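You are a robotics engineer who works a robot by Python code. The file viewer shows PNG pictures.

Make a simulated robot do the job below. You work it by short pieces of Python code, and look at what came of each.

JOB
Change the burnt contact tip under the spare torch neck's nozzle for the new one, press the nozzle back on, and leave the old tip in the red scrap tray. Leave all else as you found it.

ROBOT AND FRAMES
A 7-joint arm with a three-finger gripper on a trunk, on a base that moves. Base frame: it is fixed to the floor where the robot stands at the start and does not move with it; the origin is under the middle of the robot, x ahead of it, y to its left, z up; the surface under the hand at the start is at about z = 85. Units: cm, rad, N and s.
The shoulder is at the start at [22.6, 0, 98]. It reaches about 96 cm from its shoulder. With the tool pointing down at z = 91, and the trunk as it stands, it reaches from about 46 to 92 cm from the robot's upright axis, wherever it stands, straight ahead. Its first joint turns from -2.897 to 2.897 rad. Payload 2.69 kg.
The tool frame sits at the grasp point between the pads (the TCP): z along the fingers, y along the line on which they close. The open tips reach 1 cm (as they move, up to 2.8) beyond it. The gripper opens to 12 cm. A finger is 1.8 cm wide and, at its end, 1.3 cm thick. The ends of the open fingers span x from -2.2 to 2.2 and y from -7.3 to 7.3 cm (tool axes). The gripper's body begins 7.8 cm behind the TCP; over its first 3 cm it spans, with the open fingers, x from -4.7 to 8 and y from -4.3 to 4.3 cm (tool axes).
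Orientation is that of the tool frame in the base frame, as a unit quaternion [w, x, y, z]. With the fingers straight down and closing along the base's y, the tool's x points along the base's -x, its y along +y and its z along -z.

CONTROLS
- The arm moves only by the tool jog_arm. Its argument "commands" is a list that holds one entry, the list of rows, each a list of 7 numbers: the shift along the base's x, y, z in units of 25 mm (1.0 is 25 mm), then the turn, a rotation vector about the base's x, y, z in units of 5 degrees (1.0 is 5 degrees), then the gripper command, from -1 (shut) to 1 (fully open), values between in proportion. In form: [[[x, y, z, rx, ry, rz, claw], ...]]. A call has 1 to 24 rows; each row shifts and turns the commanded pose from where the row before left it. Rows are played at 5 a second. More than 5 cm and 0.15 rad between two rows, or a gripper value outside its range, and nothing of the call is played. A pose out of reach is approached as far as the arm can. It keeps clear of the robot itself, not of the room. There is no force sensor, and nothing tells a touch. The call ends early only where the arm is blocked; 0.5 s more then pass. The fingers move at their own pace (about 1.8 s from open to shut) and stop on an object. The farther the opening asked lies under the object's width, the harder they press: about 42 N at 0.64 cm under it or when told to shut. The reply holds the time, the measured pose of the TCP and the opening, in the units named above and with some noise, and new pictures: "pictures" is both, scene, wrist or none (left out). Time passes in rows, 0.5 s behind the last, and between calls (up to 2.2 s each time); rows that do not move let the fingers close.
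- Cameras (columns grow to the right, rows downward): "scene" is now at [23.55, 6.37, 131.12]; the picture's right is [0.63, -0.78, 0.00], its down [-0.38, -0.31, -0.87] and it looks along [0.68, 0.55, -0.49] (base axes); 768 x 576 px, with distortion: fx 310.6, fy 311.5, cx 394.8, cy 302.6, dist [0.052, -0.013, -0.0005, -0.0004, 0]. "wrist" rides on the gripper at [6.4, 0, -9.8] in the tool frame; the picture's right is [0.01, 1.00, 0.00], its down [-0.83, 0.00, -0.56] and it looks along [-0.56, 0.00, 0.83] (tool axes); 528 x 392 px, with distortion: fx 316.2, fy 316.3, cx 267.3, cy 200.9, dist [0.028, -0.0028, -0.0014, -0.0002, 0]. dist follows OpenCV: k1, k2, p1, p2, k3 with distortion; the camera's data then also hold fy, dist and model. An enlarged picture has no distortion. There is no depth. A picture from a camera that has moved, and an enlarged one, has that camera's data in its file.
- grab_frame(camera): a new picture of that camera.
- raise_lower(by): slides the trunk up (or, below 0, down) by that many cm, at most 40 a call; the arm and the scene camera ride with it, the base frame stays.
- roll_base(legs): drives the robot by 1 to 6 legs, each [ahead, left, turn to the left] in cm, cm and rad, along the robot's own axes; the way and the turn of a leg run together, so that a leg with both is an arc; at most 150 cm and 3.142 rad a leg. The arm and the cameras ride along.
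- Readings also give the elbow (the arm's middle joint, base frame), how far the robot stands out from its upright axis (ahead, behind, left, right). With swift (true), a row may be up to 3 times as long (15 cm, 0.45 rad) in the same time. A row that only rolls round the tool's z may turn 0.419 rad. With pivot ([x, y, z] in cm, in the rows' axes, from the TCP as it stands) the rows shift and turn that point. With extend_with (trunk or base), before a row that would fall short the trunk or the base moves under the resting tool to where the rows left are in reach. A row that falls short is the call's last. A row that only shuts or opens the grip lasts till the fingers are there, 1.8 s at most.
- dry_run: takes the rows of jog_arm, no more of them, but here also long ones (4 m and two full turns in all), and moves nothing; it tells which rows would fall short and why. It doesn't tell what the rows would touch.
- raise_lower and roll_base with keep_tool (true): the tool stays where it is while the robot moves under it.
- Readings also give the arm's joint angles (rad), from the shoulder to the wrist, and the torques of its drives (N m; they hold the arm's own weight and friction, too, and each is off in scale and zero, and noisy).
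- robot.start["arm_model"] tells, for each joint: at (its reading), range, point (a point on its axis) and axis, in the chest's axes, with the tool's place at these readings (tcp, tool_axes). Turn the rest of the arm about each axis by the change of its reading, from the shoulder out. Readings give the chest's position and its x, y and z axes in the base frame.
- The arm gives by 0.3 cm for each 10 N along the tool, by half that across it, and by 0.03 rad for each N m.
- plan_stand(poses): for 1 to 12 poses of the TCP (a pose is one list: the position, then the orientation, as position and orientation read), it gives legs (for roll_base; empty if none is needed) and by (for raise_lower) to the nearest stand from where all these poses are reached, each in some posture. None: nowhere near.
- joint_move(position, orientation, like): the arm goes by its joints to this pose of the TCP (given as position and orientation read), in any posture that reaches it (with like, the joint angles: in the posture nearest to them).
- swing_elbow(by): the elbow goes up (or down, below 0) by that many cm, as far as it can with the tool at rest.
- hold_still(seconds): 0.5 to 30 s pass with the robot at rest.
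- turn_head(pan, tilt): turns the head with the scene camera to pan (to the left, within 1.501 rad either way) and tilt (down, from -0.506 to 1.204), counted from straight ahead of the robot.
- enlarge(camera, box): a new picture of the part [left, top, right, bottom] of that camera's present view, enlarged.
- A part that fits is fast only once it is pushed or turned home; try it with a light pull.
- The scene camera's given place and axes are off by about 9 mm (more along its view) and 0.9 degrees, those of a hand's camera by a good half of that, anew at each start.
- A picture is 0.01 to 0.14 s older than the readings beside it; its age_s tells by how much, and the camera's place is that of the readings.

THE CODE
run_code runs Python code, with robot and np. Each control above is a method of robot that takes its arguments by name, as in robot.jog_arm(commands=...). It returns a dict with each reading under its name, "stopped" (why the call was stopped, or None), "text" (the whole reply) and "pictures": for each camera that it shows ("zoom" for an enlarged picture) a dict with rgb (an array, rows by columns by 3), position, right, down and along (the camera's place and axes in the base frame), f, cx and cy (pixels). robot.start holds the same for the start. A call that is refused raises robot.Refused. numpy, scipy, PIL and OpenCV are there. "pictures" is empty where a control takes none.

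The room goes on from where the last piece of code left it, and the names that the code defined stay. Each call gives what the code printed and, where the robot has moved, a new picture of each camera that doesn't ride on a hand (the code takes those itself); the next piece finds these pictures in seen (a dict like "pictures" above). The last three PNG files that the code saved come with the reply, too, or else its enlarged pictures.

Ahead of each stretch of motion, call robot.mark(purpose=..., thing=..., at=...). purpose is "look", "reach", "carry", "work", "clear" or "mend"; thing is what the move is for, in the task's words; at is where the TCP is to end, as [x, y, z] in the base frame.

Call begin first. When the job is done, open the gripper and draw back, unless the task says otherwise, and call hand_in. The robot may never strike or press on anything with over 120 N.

Request:
begin()

```text
The code runs in /workdir/runs/start0.
clock: 0.0
position: [49.16, -0.75, 111.39]
orientation: [0.002, -0.001, 1.0, 0.0]
finger_gap: 12.01
joint angles: [1.267, 2.061, -0.719, 1.974, -0.7, 2.011, -2.002]
joint torques: [0.3, 9.29, 5.79, -5.32, -0.02, 0.01, -0.02]
elbow: [33.84, -28.52, 117.32]
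trunk travel left (down, up): [-55.7, 5.7]
robot x, y, heading: [0.1, -0.23, -0.003]
stands out: [53.9, 30.6, 30.6, 35.3]
chest position: [12.65, 0.02, 98.03]
chest axes: [[1.0, 0.0, 0.0], [0.0, 1.0, 0.0], [0.0, 0.0, 1.0]]
head pan, tilt: [0.675, 0.511]
at 0 s; pictures: scene
```

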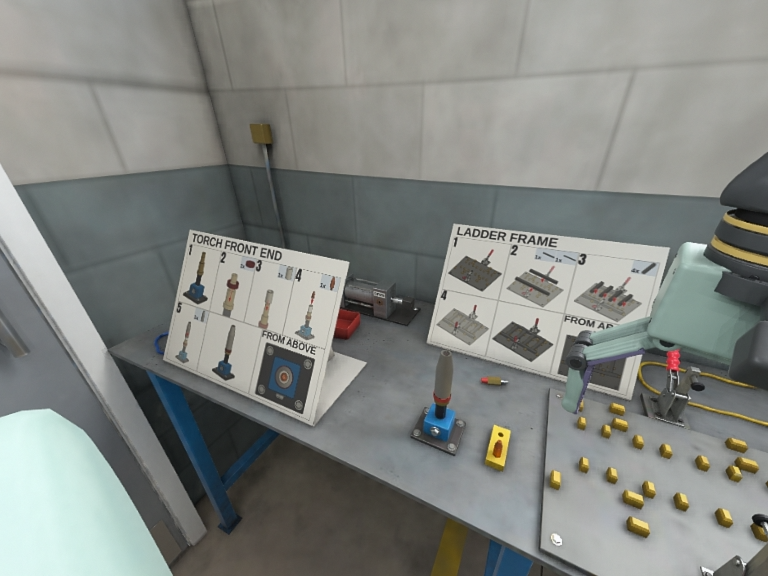

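```python
import numpy as np, cv2
from PIL import Image
print(robot.start.keys())
print(robot.start['arm_model'])
def sv(p,name):
    Image.fromarray(p['rgb'] if isinstance(p,dict) else p).save(name)
def cam(p): return {k:v for k,v in p.items() if k!='rgb'}
print(cam(robot.start['pictures']['scene']))
r=robot.enlarge(camera='scene',box=[155,220,365,430]); z1=r['pictures']['zoom']; sv(z1,'z1.png'); print(cam(z1), z1['rgb'].shape)
r=robot.enlarge(camera='scene',box=[395,340,535,480]); z2=r['pictures']['zoom']; sv(z2,'z2.png'); print(cam(z2))
r=robot.enlarge(camera='scene',box=[310,260,430,360]); z3=r['pictures']['zoom']; sv(z3,'z3.png'); print(cam(z3))
```

```text
dict_keys(['stopped', 'text', 'clock', 'position', 'orientation', 'finger_gap', 'joint angles', 'joint torques', 'elbow', 'trunk travel left (down, up)', 'robot x, y, heading', 'stands out', 'chest position', 'chest axes', 'head pan, tilt', 'pictures', 'arm_model'])
{'at': [1.26781, 2.06054, -0.71925, 1.97484, -0.69953, 2.00992, -2.00277], 'range': [[-2.86234, 2.86234], [-1.15192, 2.16421], [-2.56563, 2.56563], [0.03491, 2.56563], [-2.86234, 2.86234], [-2.00713, 2.00713], [-3.00197, 3.00197]], 'point': [[10.0, 0.0, 10.0], [10.0, 0.0, 0.0], [12.84, -9.1, 5.08], [21.33, -28.44, 19.28], [27.26, -20.95, 26.63], [36.5, -0.82, 37.04], [36.51, -0.82, 30.04]], 'axis': [[0.0, 0.0, -1.0], [-0.9544, -0.2984, 0.0], [0.2633, -0.8422, 0.4704], [-0.8105, 0.0714, 0.5814], [0.3776, 0.8224, 0.4254], [-0.9085, 0.418, -0.0016], [0.0016, -0.0004, -1.0]], 'slides': [False, False, False, False, False, False, False], 'tcp': [36.54, -0.83, 13.5], 'tool_axes': [[-1.0, -0.0008, -0.0016], [-0.0008, 1.0, -0.0004], [0.0016, -0.0004, -1.0]]}
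{'position': array([ 23.55,   6.37, 131.12]), 'right': array([ 0.6251, -0.7805,  0.    ]), 'down': array([-0.3819, -0.3059, -0.8721]), 'along': array([ 0.6807,  0.5452, -0.4893]), 'f': 310.6, 'cx': 394.8, 'cy': 302.6, 'fy': 311.5, 'dist': array([ 0.052 , -0.013 , -0.0005, -0.0004,  0.    ]), 'model': 'radial', 'age_s': 0.024}
{'position': array([ 23.55,   6.37, 131.12]), 'right': array([ 0.6251, -0.7805,  0.    ]), 'down': array([-0.3819, -0.3059, -0.8721]), 'along': array([ 0.6807,  0.5452, -0.4893]), 'f': 860.2, 'cx': 748.3, 'cy': 226.9, 'age_s': 0.024} (576, 768, 3)
{'position': array([ 23.55,   6.37, 131.12]), 'right': array([ 0.6251, -0.7805,  0.    ]), 'down': array([-0.3819, -0.3059, -0.8721]), 'along': array([ 0.6807,  0.5452, -0.4893]), 'f': 1301.9, 'cx': 92.7, 'cy': -155.1, 'age_s': 0.024}
{'position': array([ 23.55,   6.37, 131.12]), 'right': array([ 0.6251, -0.7805,  0.    ]), 'down': array([-0.3819, -0.3059, -0.8721]), 'along': array([ 0.6807,  0.5452, -0.4893]), 'f': 1797.3, 'cx': 526.5, 'cy': 245.3, 'age_s': 0.024}
at 0 s; pictures: z1.png, z2.png, z3.png
```

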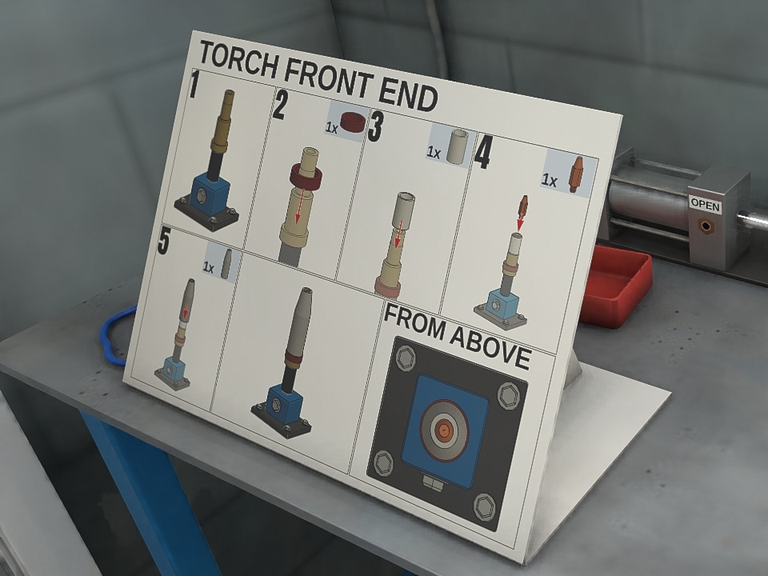

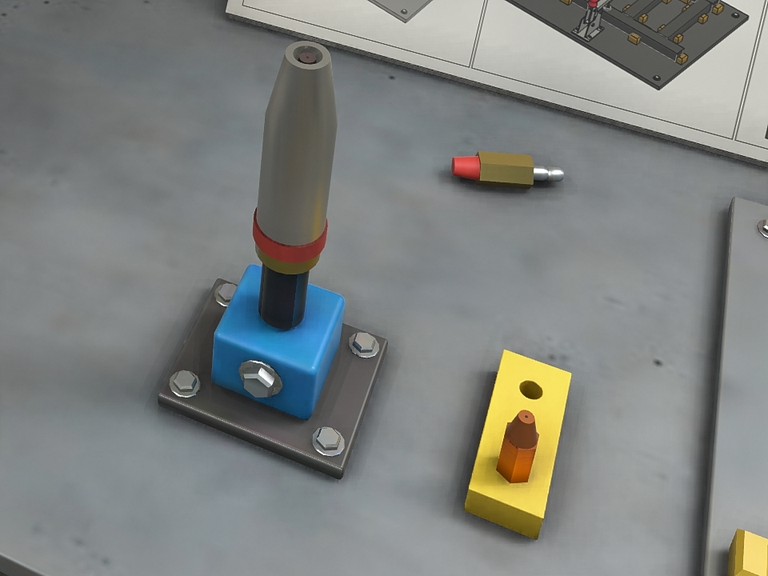

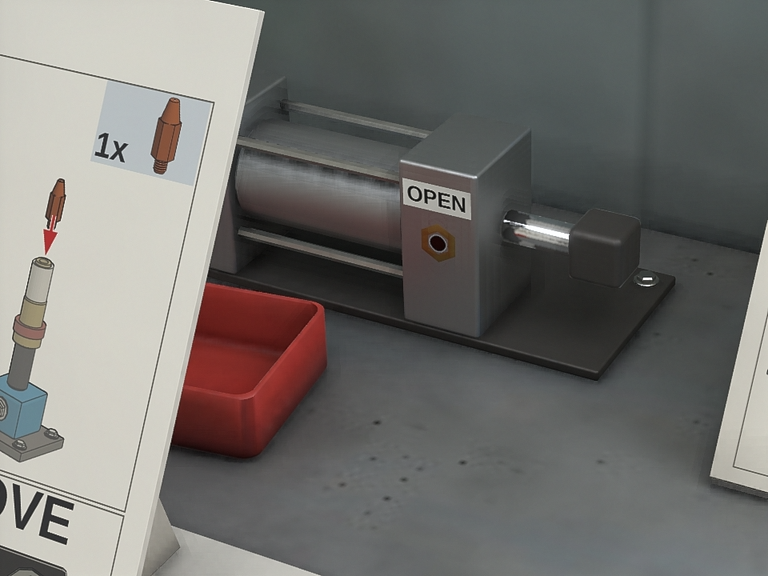

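```python
r=robot.enlarge(camera='scene',box=[255,250,345,345]); z=r['pictures']['zoom']; sv(z,'z1.png'); print(cam(z))
r=robot.enlarge(camera='scene',box=[165,295,260,385]); z=r['pictures']['zoom']; sv(z,'z2.png'); print(cam(z))
r=robot.enlarge(camera='scene',box=[175,235,275,330]); z=r['pictures']['zoom']; sv(z,'z3.png'); print(cam(z))
```

```text
{'position': array([ 23.55,   6.37, 131.12]), 'right': array([ 0.6251, -0.7805,  0.    ]), 'down': array([-0.3819, -0.3059, -0.8721]), 'along': array([ 0.6807,  0.5452, -0.4893]), 'f': 1894.3, 'cx': 957.2, 'cy': 318.8, 'age_s': 0.024}
{'position': array([ 23.55,   6.37, 131.12]), 'right': array([ 0.6251, -0.7805,  0.    ]), 'down': array([-0.3819, -0.3059, -0.8721]), 'along': array([ 0.6807,  0.5452, -0.4893]), 'f': 2018.9, 'cx': 1545.7, 'cy': 48.3, 'age_s': 0.024}
{'position': array([ 23.55,   6.37, 131.12]), 'right': array([ 0.6251, -0.7805,  0.    ]), 'down': array([-0.3819, -0.3059, -0.8721]), 'along': array([ 0.6807,  0.5452, -0.4893]), 'f': 1907.4, 'cx': 1407.7, 'cy': 409.4, 'age_s': 0.024}
at 0 s; pictures: z1.png, z2.png, z3.png
```

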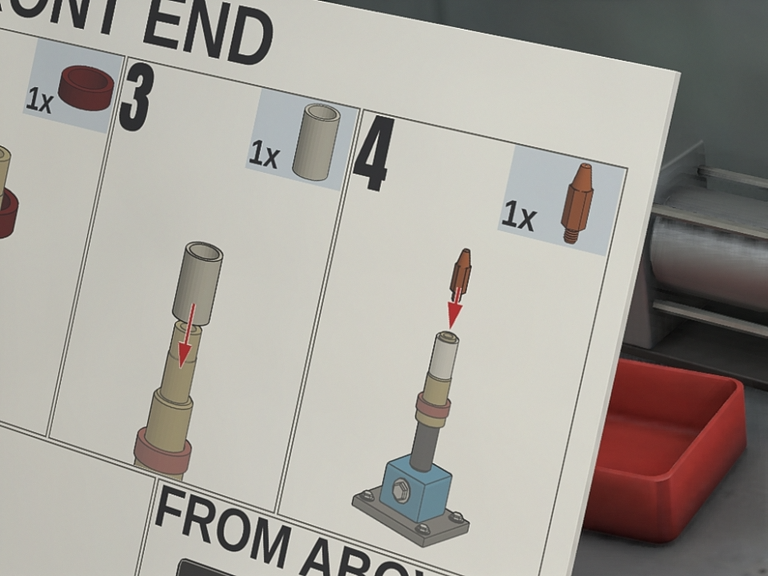

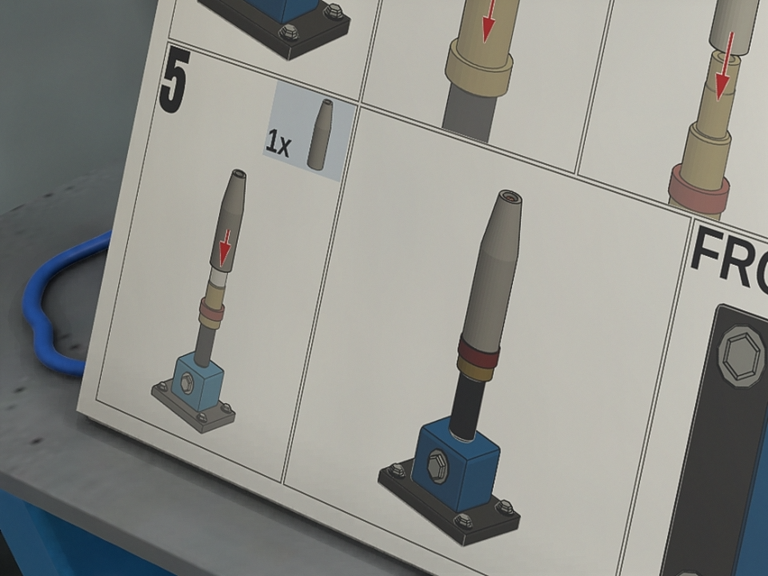

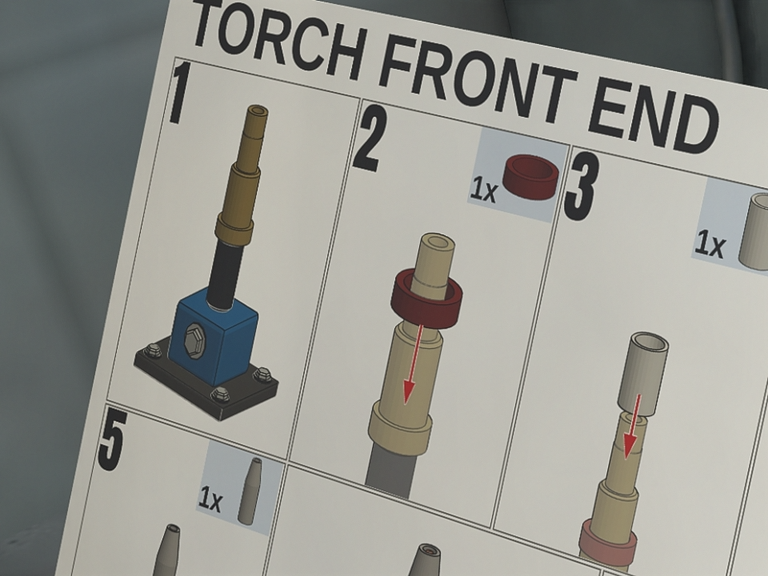

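```python
r=robot.enlarge(camera='scene',box=[400,345,490,425]); zn=r['pictures']['zoom']; sv(zn,'z1.png'); print(cam(zn))
r=robot.enlarge(camera='scene',box=[465,415,535,475]); zt=r['pictures']['zoom']; sv(zt,'z2.png'); print(cam(zt))
r=robot.grab_frame(camera='wrist'); w0=r['pictures']['wrist']; sv(w0,'w.png'); print(cam(w0))
```

```text
{'position': array([ 23.55,   6.37, 131.12]), 'right': array([ 0.6251, -0.7805,  0.    ]), 'down': array([-0.3819, -0.3059, -0.8721]), 'along': array([ 0.6807,  0.5452, -0.4893]), 'f': 2260.4, 'cx': 20.5, 'cy': -306.3, 'age_s': 0.024}
{'position': array([ 23.55,   6.37, 131.12]), 'right': array([ 0.6251, -0.7805,  0.    ]), 'down': array([-0.3819, -0.3059, -0.8721]), 'along': array([ 0.6807,  0.5452, -0.4893]), 'f': 3040.8, 'cx': -631.5, 'cy': -1081.6, 'age_s': 0.024}
{'position': array([ 42.68,  -0.73, 121.2 ]), 'right': array([-0.0045,  1.    , -0.001 ]), 'down': array([0.8302, 0.0044, 0.5574]), 'along': array([ 0.5574,  0.0016, -0.8302]), 'f': 316.2, 'cx': 267.3, 'cy': 200.9, 'fy': 316.3, 'dist': array([ 0.028 , -0.0028, -0.0014, -0.0002,  0.    ]), 'model': 'radial', 'age_s': 0.036}
at 0 s; pictures: z1.png, z2.png, w.png
```

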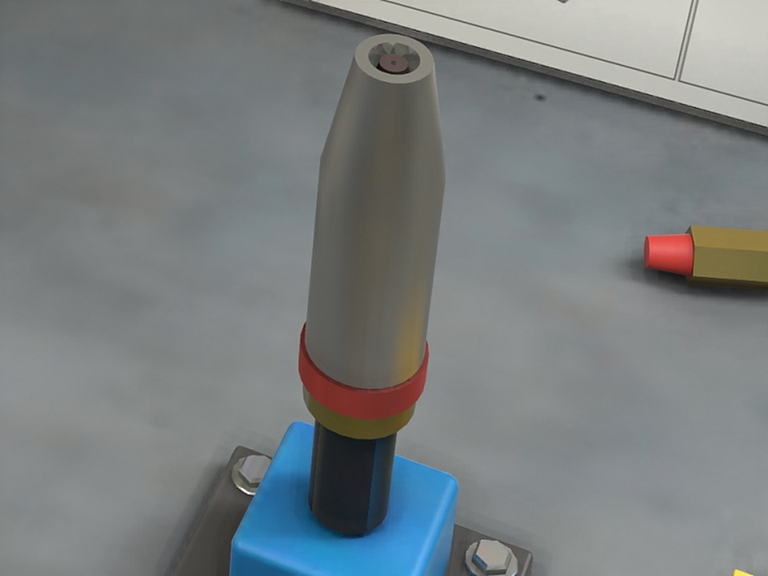

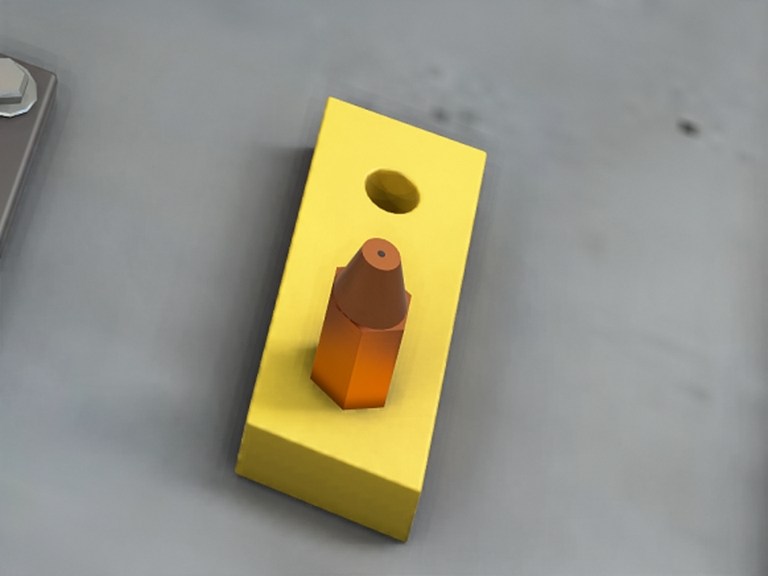

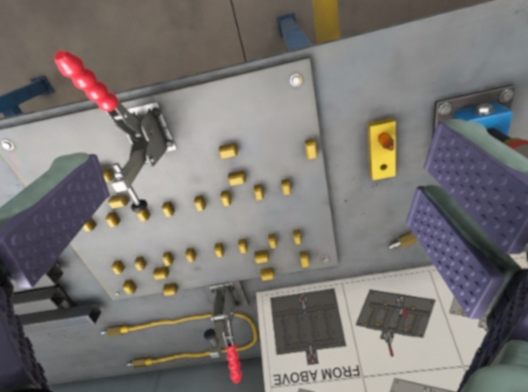

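```python
r=robot.enlarge(camera='wrist',box=[340,70,528,210]); zw=r['pictures']['zoom']; sv(zw,'z1.png'); print(cam(zw), zw['rgb'].shape)
r=robot.enlarge(camera='wrist',box=[350,105,430,190]); zw2=r['pictures']['zoom']; sv(zw2,'z2.png'); print(cam(zw2), zw2['rgb'].shape)
r=robot.enlarge(camera='scene',box=[530,220,768,440]); zg=r['pictures']['zoom']; sv(zg,'z3.png'); print(cam(zg))
def ray(p,u,v):
    f=p['f']; fy=p.get('fy',f)
    if 'dist' in p and p['dist'] is not None:
        K=np.array([[f,0,p['cx']],[0,fy,p['cy']],[0,0,1.]])
        x,y=cv2.undistortPoints(np.array([[[u,v]]],float),K,np.array(p['dist'],float))[0,0]
    else:
        x=(u-p['cx'])/f; y=(v-p['cy'])/fy
    d=np.array(p['along'])+x*np.array(p['right'])+y*np.array(p['down'])
    return np.array(p['position'],float), d/np.linalg.norm(d)
def onz(p,u,v,z):
    o,d=ray(p,u,v); return o+d*(z-o[2])/d[2]
def proj(p,X):
    X=np.array(X,float)-np.array(p['position'])
    x=X@np.array(p['right']); y=X@np.array(p['down']); z=X@np.array(p['along'])
    x/=z;y/=z
    f=p['f']; fy=p.get('fy',f)
    if 'dist' in p and p['dist'] is not None:
        k1,k2,p1,p2,k3=p['dist']; r2=x*x+y*y; k=1+k1*r2+k2*r2*r2+k3*r2**3
        x,y=x*k+2*p1*x*y+p2*(r2+2*x*x), y*k+p1*(r2+2*y*y)+2*p2*x*y
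    return np.array([f*x+p['cx'],fy*y+p['cy']])
def tri(*obs):
    A=np.zeros((3,3));b=np.zeros(3);rs=[]
    for p,u,v in obs:
        o,d=ray(p,u,v);M=np.eye(3)-np.outer(d,d);A+=M;b+=M@o;rs.append((o,M))
    X=np.linalg.solve(A,b)
    return X,[round(float(np.linalg.norm(M@(X-o))),3) for o,M in rs]
np.set_printoptions(precision=3,suppress=True)
```

```text
{'position': array([ 42.68,  -0.73, 121.2 ]), 'right': array([-0.0045,  1.    , -0.001 ]), 'down': array([0.8302, 0.0044, 0.5574]), 'along': array([ 0.5574,  0.0016, -0.8302]), 'f': 893.1, 'cx': -200.3, 'cy': 366.7, 'age_s': 0.036} (393, 528, 3)
{'position': array([ 42.68,  -0.73, 121.2 ]), 'right': array([-0.0045,  1.    , -0.001 ]), 'down': array([0.8302, 0.0044, 0.5574]), 'along': array([ 0.5574,  0.0016, -0.8302]), 'f': 1466.7, 'cx': -301.8, 'cy': 442.2, 'age_s': 0.036} (393, 528, 3)
{'position': array([ 23.55,   6.37, 131.12]), 'right': array([ 0.6251, -0.7805,  0.    ]), 'down': array([-0.3819, -0.3059, -0.8721]), 'along': array([ 0.6807,  0.5452, -0.4893]), 'f': 827.7, 'cx': -267.2, 'cy': 216.6, 'age_s': 0.024}
at 0 s; pictures: z1.png, z2.png, z3.png
```

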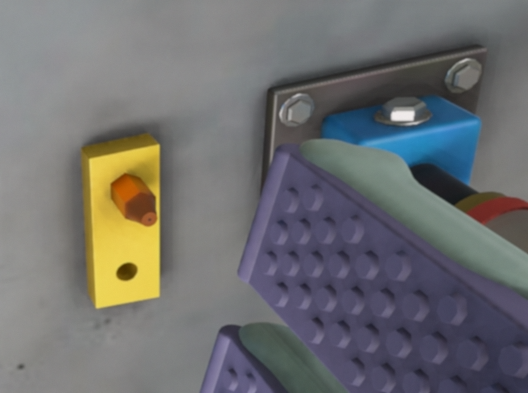

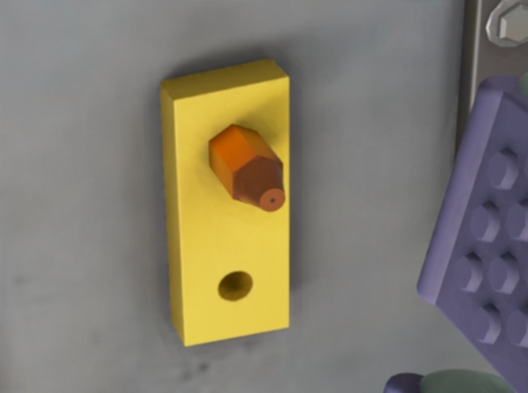

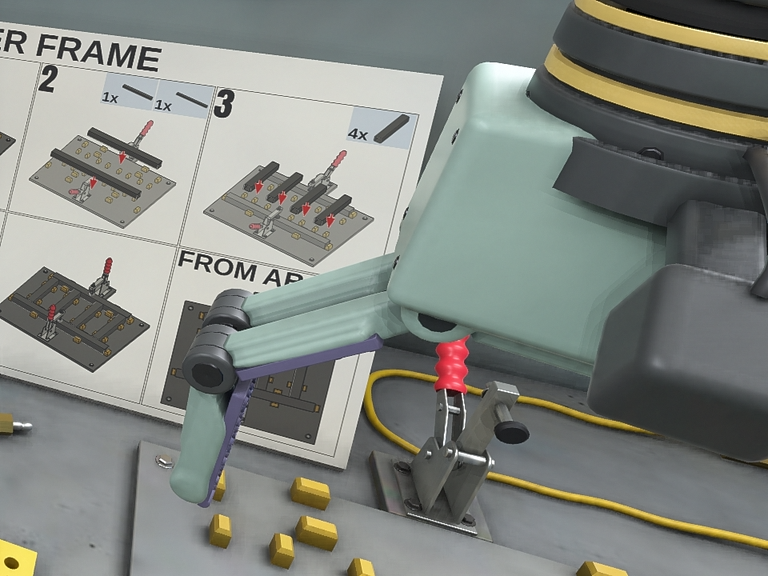

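```python
S0=robot.start['pictures']['scene']
print('tip top',tri((zt,381,254),(zw2,272,200)))
print('hole',tri((zt,392,191),(zw2,235,286)))
print('corner far-left',tri((zt,330,97),(zw2,289,326)))
print('corner far-right',tri((zt,487,153),(zw2,185,346)))
print('corner near-left',tri((zt,247,422),(zw2,289,77)))
print('corner near-right',tri((zt,421,491),(zw2,174,99)))
print('corner near-right bot',tri((zt,406,541),(zw2,161,82)))
print('corner near-left bot',tri((zt,236,472),(zw2,273,60)))
print('bolt nearright',tri((z2,328,440),(zw,297,109)))
print('bolt nearleft',tri((z2,184,382),(zw,465,74)))
print('bolt side',tri((z2,256,380),(zw,404,108)))
print('plate bolt',tri((S0,556,540),(w0,296,80)))
for z in (99,100,101,102,103,104,105):
    print(z,onz(zn,394,58,z))
for z in (88,89,90,91):
    print(z,onz(z2,283,312,z))
for nm,(u,v) in dict(a=(184,382),b=(328,440),c=(364,344),d=(226,293)).items(): print(nm,onz(z2,u,v,86))
```

```text
tip top (array([57.338, 13.134, 89.687]), [0.508, 0.508])
hole (array([61.299, 14.051, 86.472]), [0.498, 0.498])
corner far-left (array([62.48 , 15.715, 86.502]), [0.456, 0.456])
corner far-right (array([63.265, 13.122, 86.269]), [0.479, 0.479])
corner near-left (array([55.321, 13.993, 87.029]), [0.536, 0.536])
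corner near-right (array([55.9  , 11.364, 87.03 ]), [0.582, 0.582])
corner near-right bot (array([55.938, 11.39 , 85.723]), [0.573, 0.573])
corner near-left bot (array([55.314, 13.991, 85.807]), [0.522, 0.522])
bolt nearright (array([53.945, 19.088, 86.872]), [0.533, 0.533])
bolt nearleft (array([52.463, 24.795, 87.176]), [0.482, 0.482])
bolt side (array([53.365, 22.103, 88.499]), [0.503, 0.503])
plate bolt (array([50.824,  2.876, 87.249]), [0.711, 0.711])
99 [60.392 25.082 99.   ]
100 [ 59.245  24.5   100.   ]
101 [ 58.098  23.917 101.   ]
102 [ 56.951  23.334 102.   ]
103 [ 55.804  22.752 103.   ]
104 [ 54.657  22.169 104.   ]
105 [ 53.51   21.587 105.   ]
88 [57.686 23.644 88.   ]
89 [56.894 23.243 89.   ]
90 [56.102 22.843 90.   ]
91 [55.311 22.442 91.   ]
a [53.679 25.727 86.   ]
b [55.01  19.801 86.   ]
c [59.956 20.903 86.   ]
d [58.599 26.945 86.   ]
at 0 s; pictures: none, as the robot has not moved
```

```python
for i in range(6):
    r=robot.grab_frame(camera='wrist')
    p=r['pictures']['wrist']
    print({k:r[k] for k in r if k in('clock','position','orientation','finger_gap')},p['position'],p['right'],p['along'])
print(r.keys()); print(r['text'])
for nm,(u,v,z) in dict(trayFR_top=(252,397,88),trayBR_top=(324,305,88),trayFR_bot=(250,458,85.3),trayBR_bot=(326,372,85.3)).items(): print(nm,onz(z3,u,v,z))
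for nm,(u,v) in dict(bl=(124,381),br=(523,567),foot_back=(671,393)).items(): print('board',nm,onz(z1,u,v,85.5))
print('ladder board',onz(S0,427,343,85.5),onz(S0,631,400,85.5))
print('plug',onz(S0,494,381,86))
print('table edge',onz(S0,108,349,85.3),onz(S0,530,553,85.3))
for z in (100,103,106,109,112): print(z,onz(z1,622,115,z),onz(z1,193,31,z),onz(S0,455,224,z))
```

```text
{} [ 42.68  -0.73 121.2 ] [-0.004  1.    -0.001] [ 0.557  0.002 -0.83 ]
{} [ 42.68  -0.73 121.2 ] [-0.004  1.    -0.001] [ 0.557  0.002 -0.83 ]
{} [ 42.68  -0.73 121.2 ] [-0.004  1.    -0.001] [ 0.557  0.002 -0.83 ]
{} [ 42.68  -0.73 121.2 ] [-0.004  1.    -0.001] [ 0.557  0.002 -0.83 ]
{} [ 42.68  -0.73 121.2 ] [-0.004  1.    -0.001] [ 0.557  0.002 -0.83 ]
{} [ 42.68  -0.73 121.2 ] [-0.004  1.    -0.001] [ 0.557  0.002 -0.83 ]
dict_keys(['stopped', 'text', 'taken', 'pictures'])
taken
trayFR_top [65.911 55.287 88.   ]
trayBR_top [73.269 58.202 88.   ]
trayFR_bot [65.258 55.018 85.3  ]
trayBR_bot [72.137 57.175 85.3  ]
board bl [34.759 81.058 85.5  ]
board br [43.567 40.755 85.5  ]
board foot_back [61.754 44.955 85.5  ]
ladder board [76.265 38.542 85.5  ] [85.618 -1.248 85.5  ]
plug [73.535 20.491 86.   ]
table edge [28.595 95.556 85.3  ] [48.904  5.477 85.3  ]
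100 [ 76.425  64.295 100.   ] [ 62.533 126.135 100.   ] [126.788  60.624 100.   ]
103 [ 71.328  58.711 103.   ] [ 58.775 114.589 103.   ] [116.836  55.394 103.   ]
106 [ 66.231  53.127 106.   ] [ 55.017 103.044 106.   ] [106.884  50.164 106.   ]
109 [ 61.133  47.543 109.   ] [ 51.259  91.498 109.   ] [ 96.932  44.933 109.   ]
112 [ 56.036  41.959 112.   ] [ 47.501  79.953 112.   ] [ 86.979  39.703 112.   ]
at 0 s; pictures: none, as the robot has not moved
```

```python
from scipy.spatial.transform import Rotation as Rot
from scipy.optimize import least_squares
def q2R(q): return Rot.from_quat([q[1],q[2],q[3],q[0]]).as_matrix()
def R2q(R):
    q=Rot.from_matrix(R).as_quat(); return [q[3],q[0],q[1],q[2]]
RD=np.diag([-1.,1,-1])
def Rz(deg): return Rot.from_euler('z',deg,degrees=True).as_matrix()
def Ryaw(deg): return Rz(deg)@RD
def g2c(gap): return float(np.clip(gap/6.0-1,-1,1))
st=robot.start
print(st['position'],st['orientation'],st['joint angles'])
CMD={'p':np.array(st['position'],float),'R':RD.copy(),'g':1.0}
LOG=[]
def ease(n):
    t=np.arange(1,n+1)/n
    return t*t*(3-2*t)*0.6+0.4*t
def rows_from(poses,start=None):
    s=start or CMD
    p=s['p'].copy();R=s['R'].copy();rows=[]
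    for (pp,RR,g) in poses:
        d=(np.array(pp)-p)/2.5
        rv=Rot.from_matrix(RR@R.T).as_rotvec()/np.radians(5)
        rows.append([*map(float,d),*map(float,rv),float(g)])
        p=np.array(pp,float);R=RR
    return rows
def seg(p0,p1,y0,y1,g0,g1,n,sm=True):
    ts=ease(n) if sm else np.arange(1,n+1)/n
    return [(np.array(p0)+(np.array(p1)-np.array(p0))*t,Ryaw(y0+(y1-y0)*t),g0+(g1-g0)*t) for t in ts]
def show(r):
    R=q2R(r['orientation'])
    yaw=np.degrees(np.arctan2(-R[1,0],-R[0,0]))
    print('t',r.get('clock'),'pos',r['position'],'yaw %.2f'%yaw,'toolz',R[:,2],'gap',r['finger_gap'],'stopped',r['stopped'])
    print('  cmd',CMD['p'],'diff',np.array(r['position'])-CMD['p'],'rot diff',Rot.from_matrix(R@CMD['R'].T).as_rotvec())
    print('  q',r['joint angles'],'tau',r['joint torques'],'elbow',r['elbow'],'chest',r['chest position'])
def play(poses,pictures='wrist',**kw):
    rows=rows_from(poses)
    r=robot.jog_arm(commands=[rows],pictures=pictures,**kw)
    CMD['p']=np.array(poses[-1][0],float);CMD['R']=poses[-1][1];CMD['g']=poses[-1][2]
    LOG.append((dict(CMD),r)); show(r)
    return r
def dry(poses,start=None):
    r=robot.dry_run(commands=[rows_from(poses,start)]); print(r['text']); return r
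P=seg(CMD['p'],[56,23,108],0,-153,1,0,20,sm=False)+[(np.array([56,23,98.]),Ryaw(-153),0),(np.array([56,23,110.]),Ryaw(-153),0)]
r=dry(P); print(r.keys())
print(q2R(st['orientation']))
```

```text
[49.16, -0.75, 111.39] [0.002, -0.001, 1.0, 0.0] [1.267, 2.061, -0.719, 1.974, -0.7, 2.011, -2.002]
every row is in reach
dict_keys(['stopped', 'text', 'every row is in reach', 'pictures'])
[[-1.    -0.002  0.004]
 [-0.002  1.     0.   ]
 [-0.004 -0.    -1.   ]]
at 0 s; pictures: scene
```

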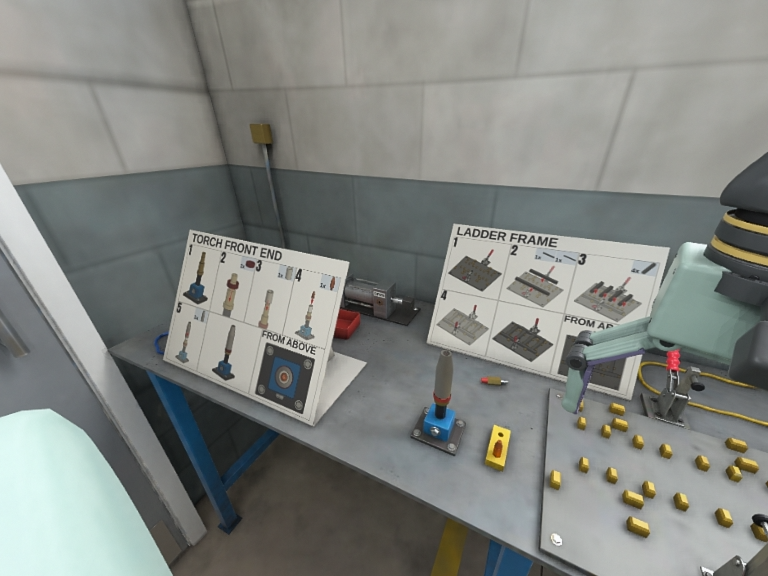

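```python
import time
def mosaic(camera,box,scale,tw=None):
    """enlarged tiles merged into one undistorted pinhole picture"""
    W,H=(528,392) if camera=='wrist' else (768,576)
    bw,bh=W/scale,H/scale
    l,t,rr,b=box
    nx=max(1,int(np.ceil((rr-l-bw)/(bw*0.9)))+1); ny=max(1,int(np.ceil((b-t-bh)/(bh*0.9)))+1)
    T=[]
    for yy in np.linspace(t,b-bh,ny):
        for xx in np.linspace(l,rr-bw,nx):
            T.append(robot.enlarge(camera=camera,box=[int(round(xx)),int(round(yy)),int(round(xx+bw)),int(round(yy+bh))])['pictures']['zoom'])
    F=float(np.mean([p['f'] for p in T]))
    x0=min(-p['cx']/p['f'] for p in T);x1=max((p['rgb'].shape[1]-1-p['cx'])/p['f'] for p in T)
    y0=min(-p['cy']/p['f'] for p in T);y1=max((p['rgb'].shape[0]-1-p['cy'])/p['f'] for p in T)
    w=int((x1-x0)*F)+1;h=int((y1-y0)*F)+1;cx=-x0*F;cy=-y0*F
    acc=np.zeros((h,w,3),np.float32);ws=np.zeros((h,w),np.float32)
    for p in T:
        s=F/p['f'];M=np.array([[s,0,cx-s*p['cx']],[0,s,cy-s*p['cy']]])
        hh,ww=p['rgb'].shape[:2]
        wt=np.minimum.outer(np.minimum(np.arange(hh),np.arange(hh)[::-1]),np.minimum(np.arange(ww),np.arange(ww)[::-1])).astype(np.float32)
        wt=cv2.warpAffine(wt,M,(w,h)); acc+=cv2.warpAffine(p['rgb'].astype(np.float32),M,(w,h),flags=cv2.INTER_CUBIC,borderMode=cv2.BORDER_REPLICATE)*wt[...,None]; ws+=wt
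    out={k:T[0][k] for k in('position','right','down','along')}
    out.update(rgb=np.clip(acc/np.maximum(ws,1e-6)[...,None],0,255).astype(np.uint8),f=F,cx=cx,cy=cy)
    return out
t0=time.time()
MW0=mosaic('wrist',[0,0,528,392],3); print(time.time()-t0,MW0['rgb'].shape,cam(MW0)); sv(MW0,'m1.png')
MS0=mosaic('scene',[380,320,768,576],4); print(time.time()-t0,MS0['rgb'].shape,cam(MS0)); sv(MS0,'m2.png')
```

```text
25.865819454193115 (1172, 1576, 3) {'position': array([ 42.68,  -0.73, 121.2 ]), 'right': array([-0.004,  1.   , -0.001]), 'down': array([0.83 , 0.004, 0.557]), 'along': array([ 0.557,  0.002, -0.83 ]), 'f': 953.8312500000001, 'cx': 797.4654713114755, 'cy': 599.1888859093763}
39.26130199432373 (1020, 1537, 3) {'position': array([ 23.55,   6.37, 131.12]), 'right': array([ 0.625, -0.78 ,  0.   ]), 'down': array([-0.382, -0.306, -0.872]), 'along': array([ 0.681,  0.545, -0.489]), 'f': 1271.7833333333335, 'cx': 60.5033926349509, 'cy': -69.03083117630142}
at 0 s; pictures: m1.png, m2.png
```

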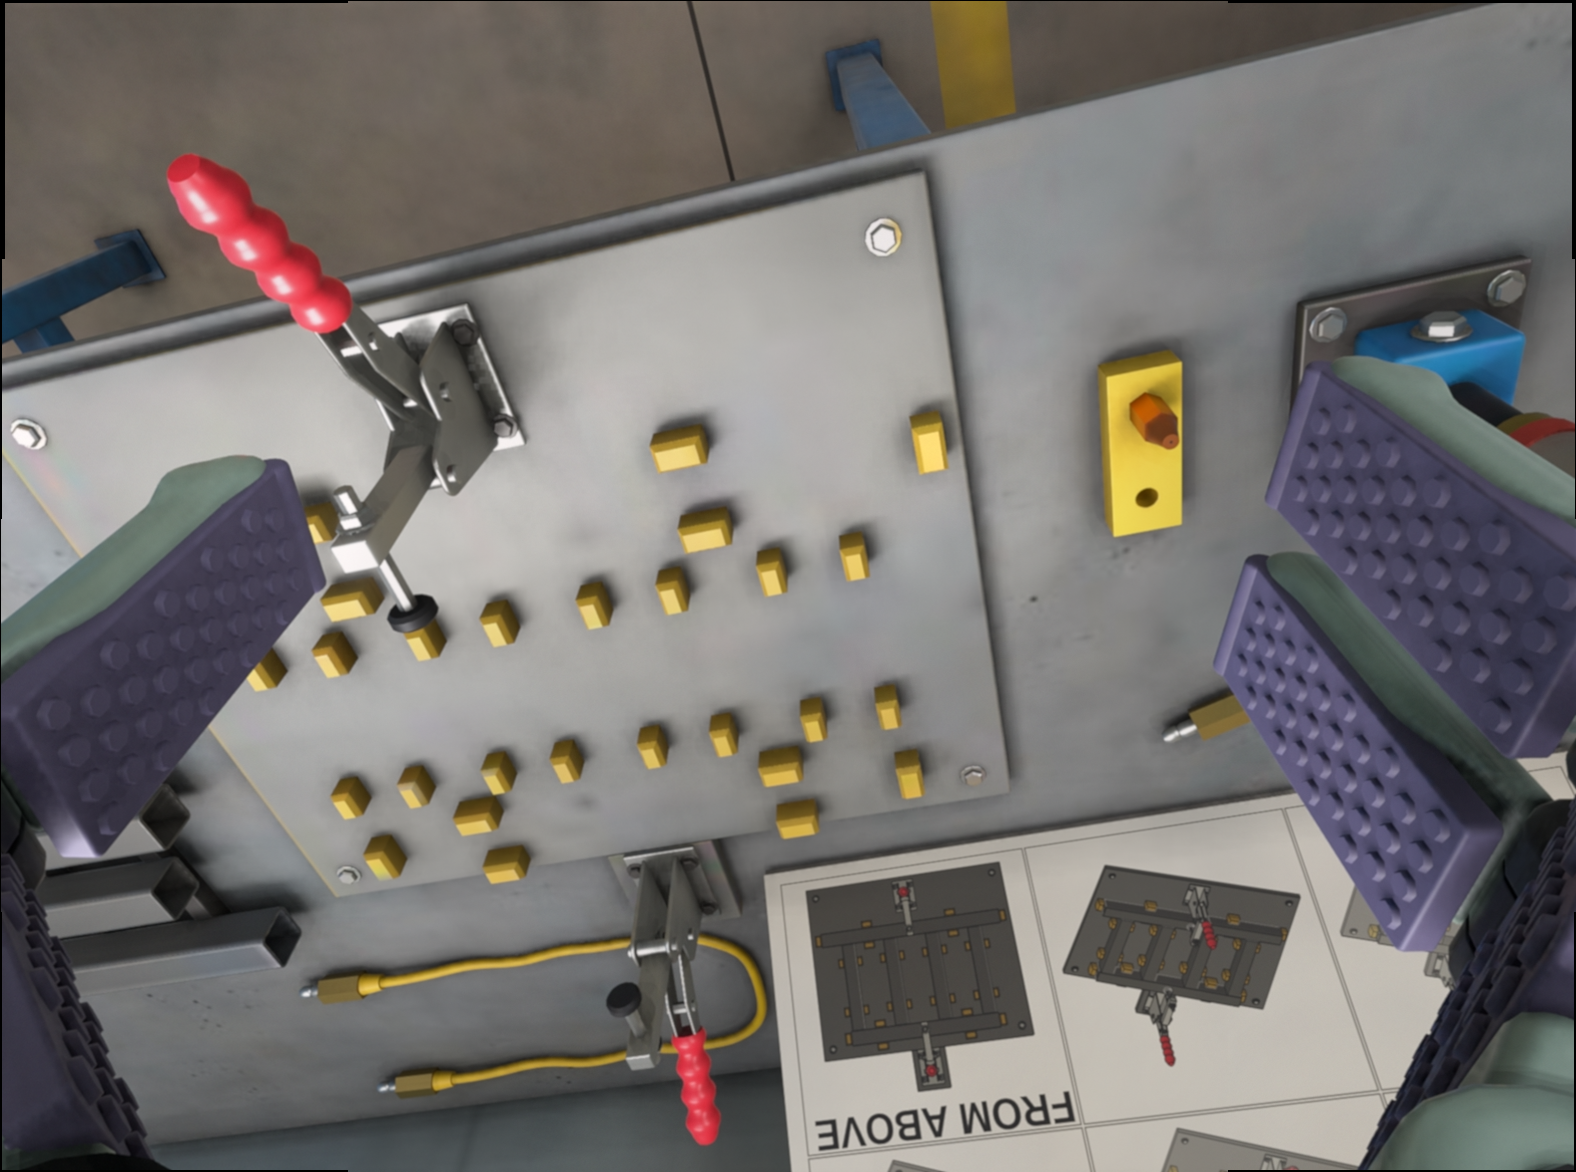

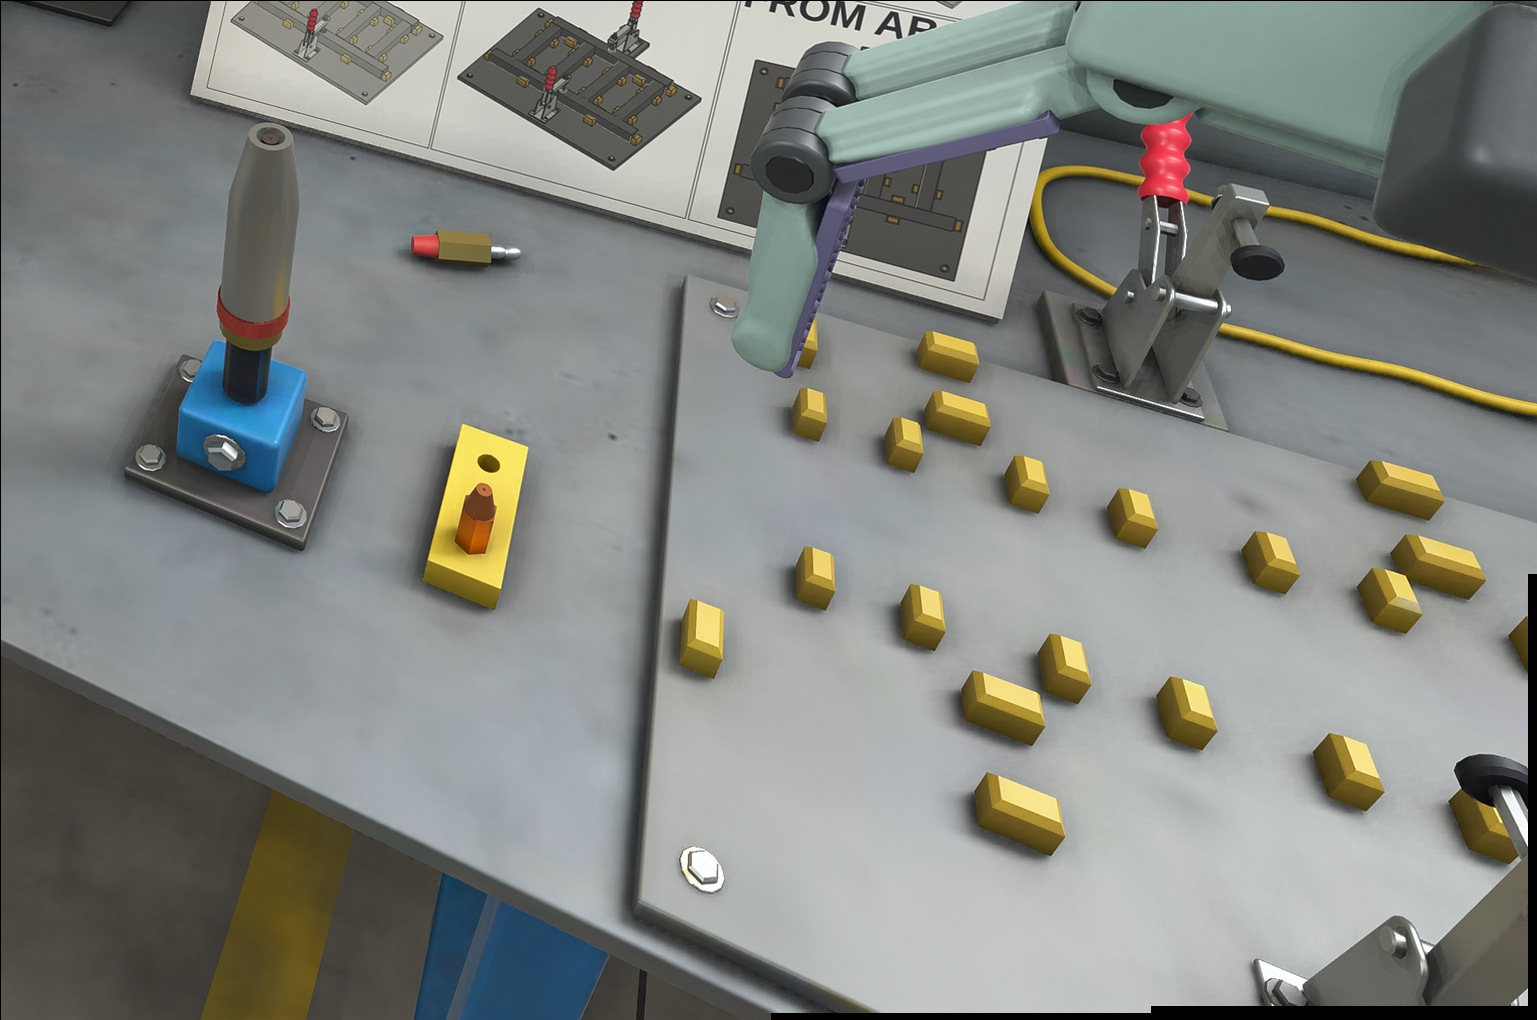

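```python
Rt=q2R(st['orientation']); pt=np.array(st['position'])
def toolpic(p,Rt,pt):
    o=dict(p); o['position']=Rt.T@(np.array(p['position'])-pt)
    for k in('right','down','along'): o[k]=Rt.T@np.array(p[k])
    return o
T0=toolpic(MW0,Rt,pt); print(cam(T0))
def ony(p,u,v,y):
    o,d=ray(p,u,v); return o+d*(y-o[1])/d[1]
for nm,(u,v,y) in dict(A_tip_near=(1308,367,6.1),A_tip_far=(1268,497,6.1),A_base_far=(1510,758,6.1),B_tip_near=(1248,558,6.1),B_tip_far=(1215,665,6.1),B_base_near=(1503,830,6.1),B_base_far=(1405,950,6.1),T_tip_near=(288,462,-6.1),T_tip_far=(326,585,-6.1),T_base_far=(100,857,-6.1),T_base_near=(8,715,-6.1)).items():
    print(nm,ony(T0,u,v,y))
def crop(p,box,s=3,name='c.png',pts=()):
    l,t,r_,b=box
    im=cv2.resize(p['rgb'][t:b,l:r_],None,fx=s,fy=s,interpolation=cv2.INTER_CUBIC).copy()
    for (u,v) in pts:
        cv2.drawMarker(im,(int(round((u-l+.5)*s-.5)),int(round((v-t+.5)*s-.5))),(0,255,0),cv2.MARKER_CROSS,9,1)
    sv(im,name)
crop(MW0,[1180,330,1576,980],2,'c1.png'); crop(MW0,[0,430,380,900],2,'c2.png')
```

```text
{'position': array([ 6.441,  0.033, -9.836]), 'right': array([0.003, 1.   , 0.001]), 'down': array([-0.832,  0.003, -0.554]), 'along': array([-0.554,  0.   ,  0.832]), 'f': 953.8312500000001, 'cx': 797.4654713114755, 'cy': 599.1888859093763}
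A_tip_near [2.471 6.1   1.138]
A_tip_far [0.741 6.1   1.134]
A_base_far [ 0.837  6.1   -3.826]
B_tip_near [-0.194  6.1    1.161]
B_tip_far [-2.006  6.1    1.16 ]
B_base_near [ 0.269  6.1   -4.111]
B_base_far [-1.719  6.1   -3.856]
T_tip_near [ 1.437 -6.1    0.633]
T_tip_far [-0.302 -6.1    0.598]
T_base_far [-0.12  -6.1   -4.107]
T_base_near [ 1.566 -6.1   -4.167]
at 0 s; pictures: c1.png, c2.png
```

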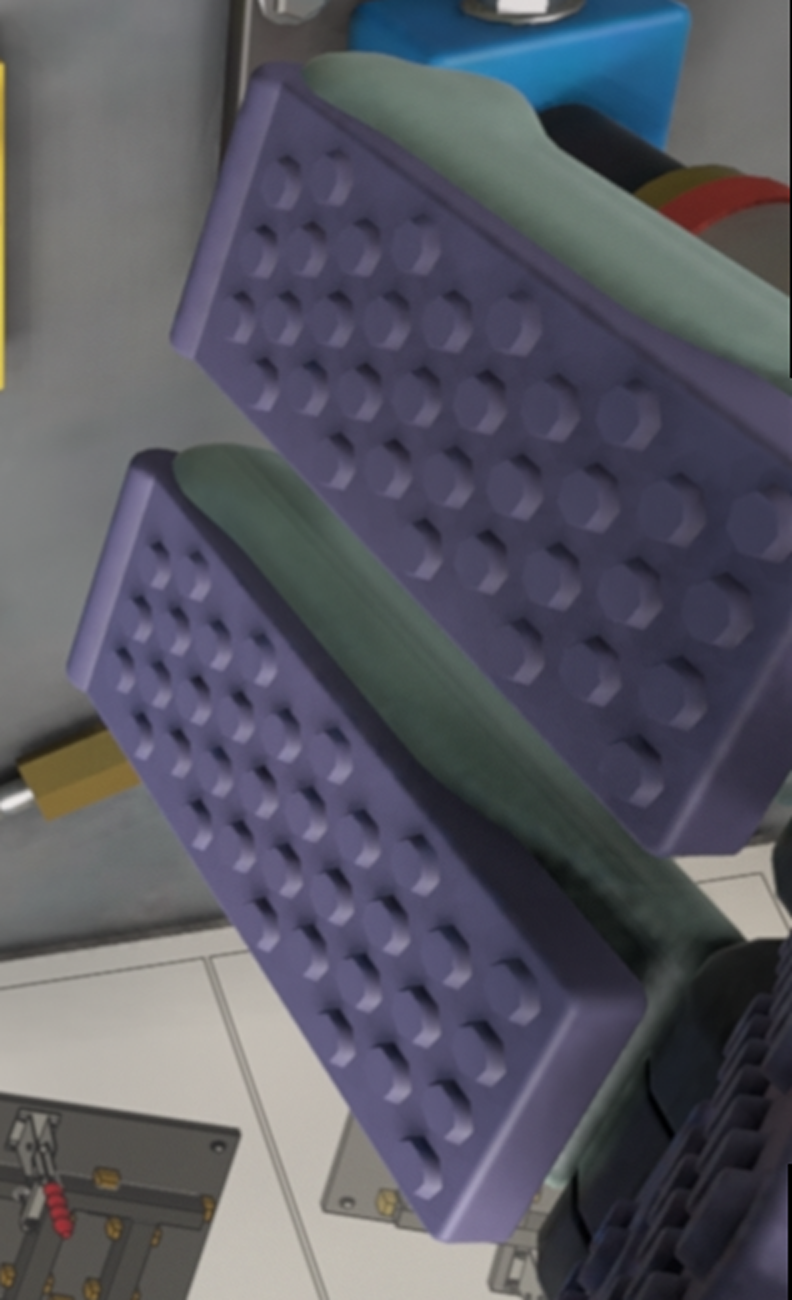

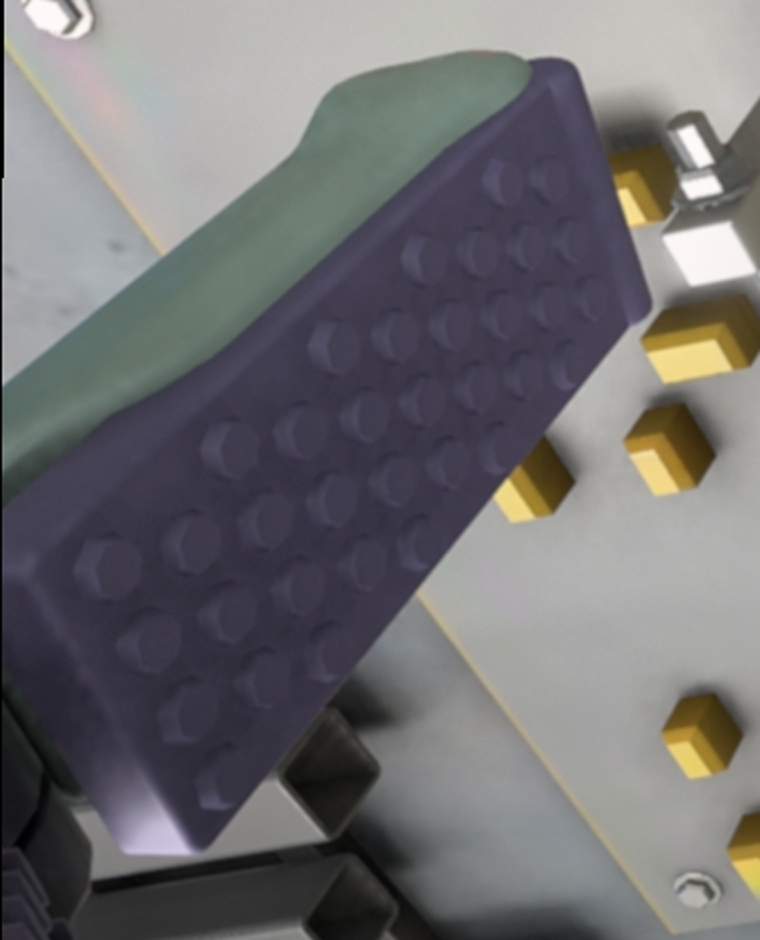

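```python
robot.mark(purpose='reach',thing='nozzle',at=[56,23,99])
r1=play(seg(CMD['p'],[53.3,13.5,109.2],0,-88,1,g2c(5),14))
MW1=mosaic('wrist',[0,0,528,392],3); sv(MW1,'m1.png'); print(cam(MW1))
```

```text
t 3.5 pos [53.22, 13.6, 109.21] yaw -87.89 toolz [-0.003 -0.006 -1.   ] gap 5.01 stopped None
  cmd [ 53.3  13.5 109.2] diff [-0.08  0.1   0.01] rot diff [-0.006  0.003  0.002]
  q [0.817, 2.169, -0.953, 1.869, -0.78, 1.873, -0.234] tau [-0.02, 9.3, 6.75, -5.08, -0.08, 0.06, -0.05] elbow [44.29, -18.91, 119.94] chest [12.65, 0.02, 97.99]
{'position': array([ 52.96,  20.13, 118.93]), 'right': array([ 0.999,  0.04 , -0.005]), 'down': array([ 0.036, -0.828,  0.56 ]), 'along': array([ 0.018, -0.56 , -0.829]), 'f': 953.8312500000001, 'cx': 797.4654713114755, 'cy': 599.1888859093763}
at 4 s; pictures: scene, m1.png
```

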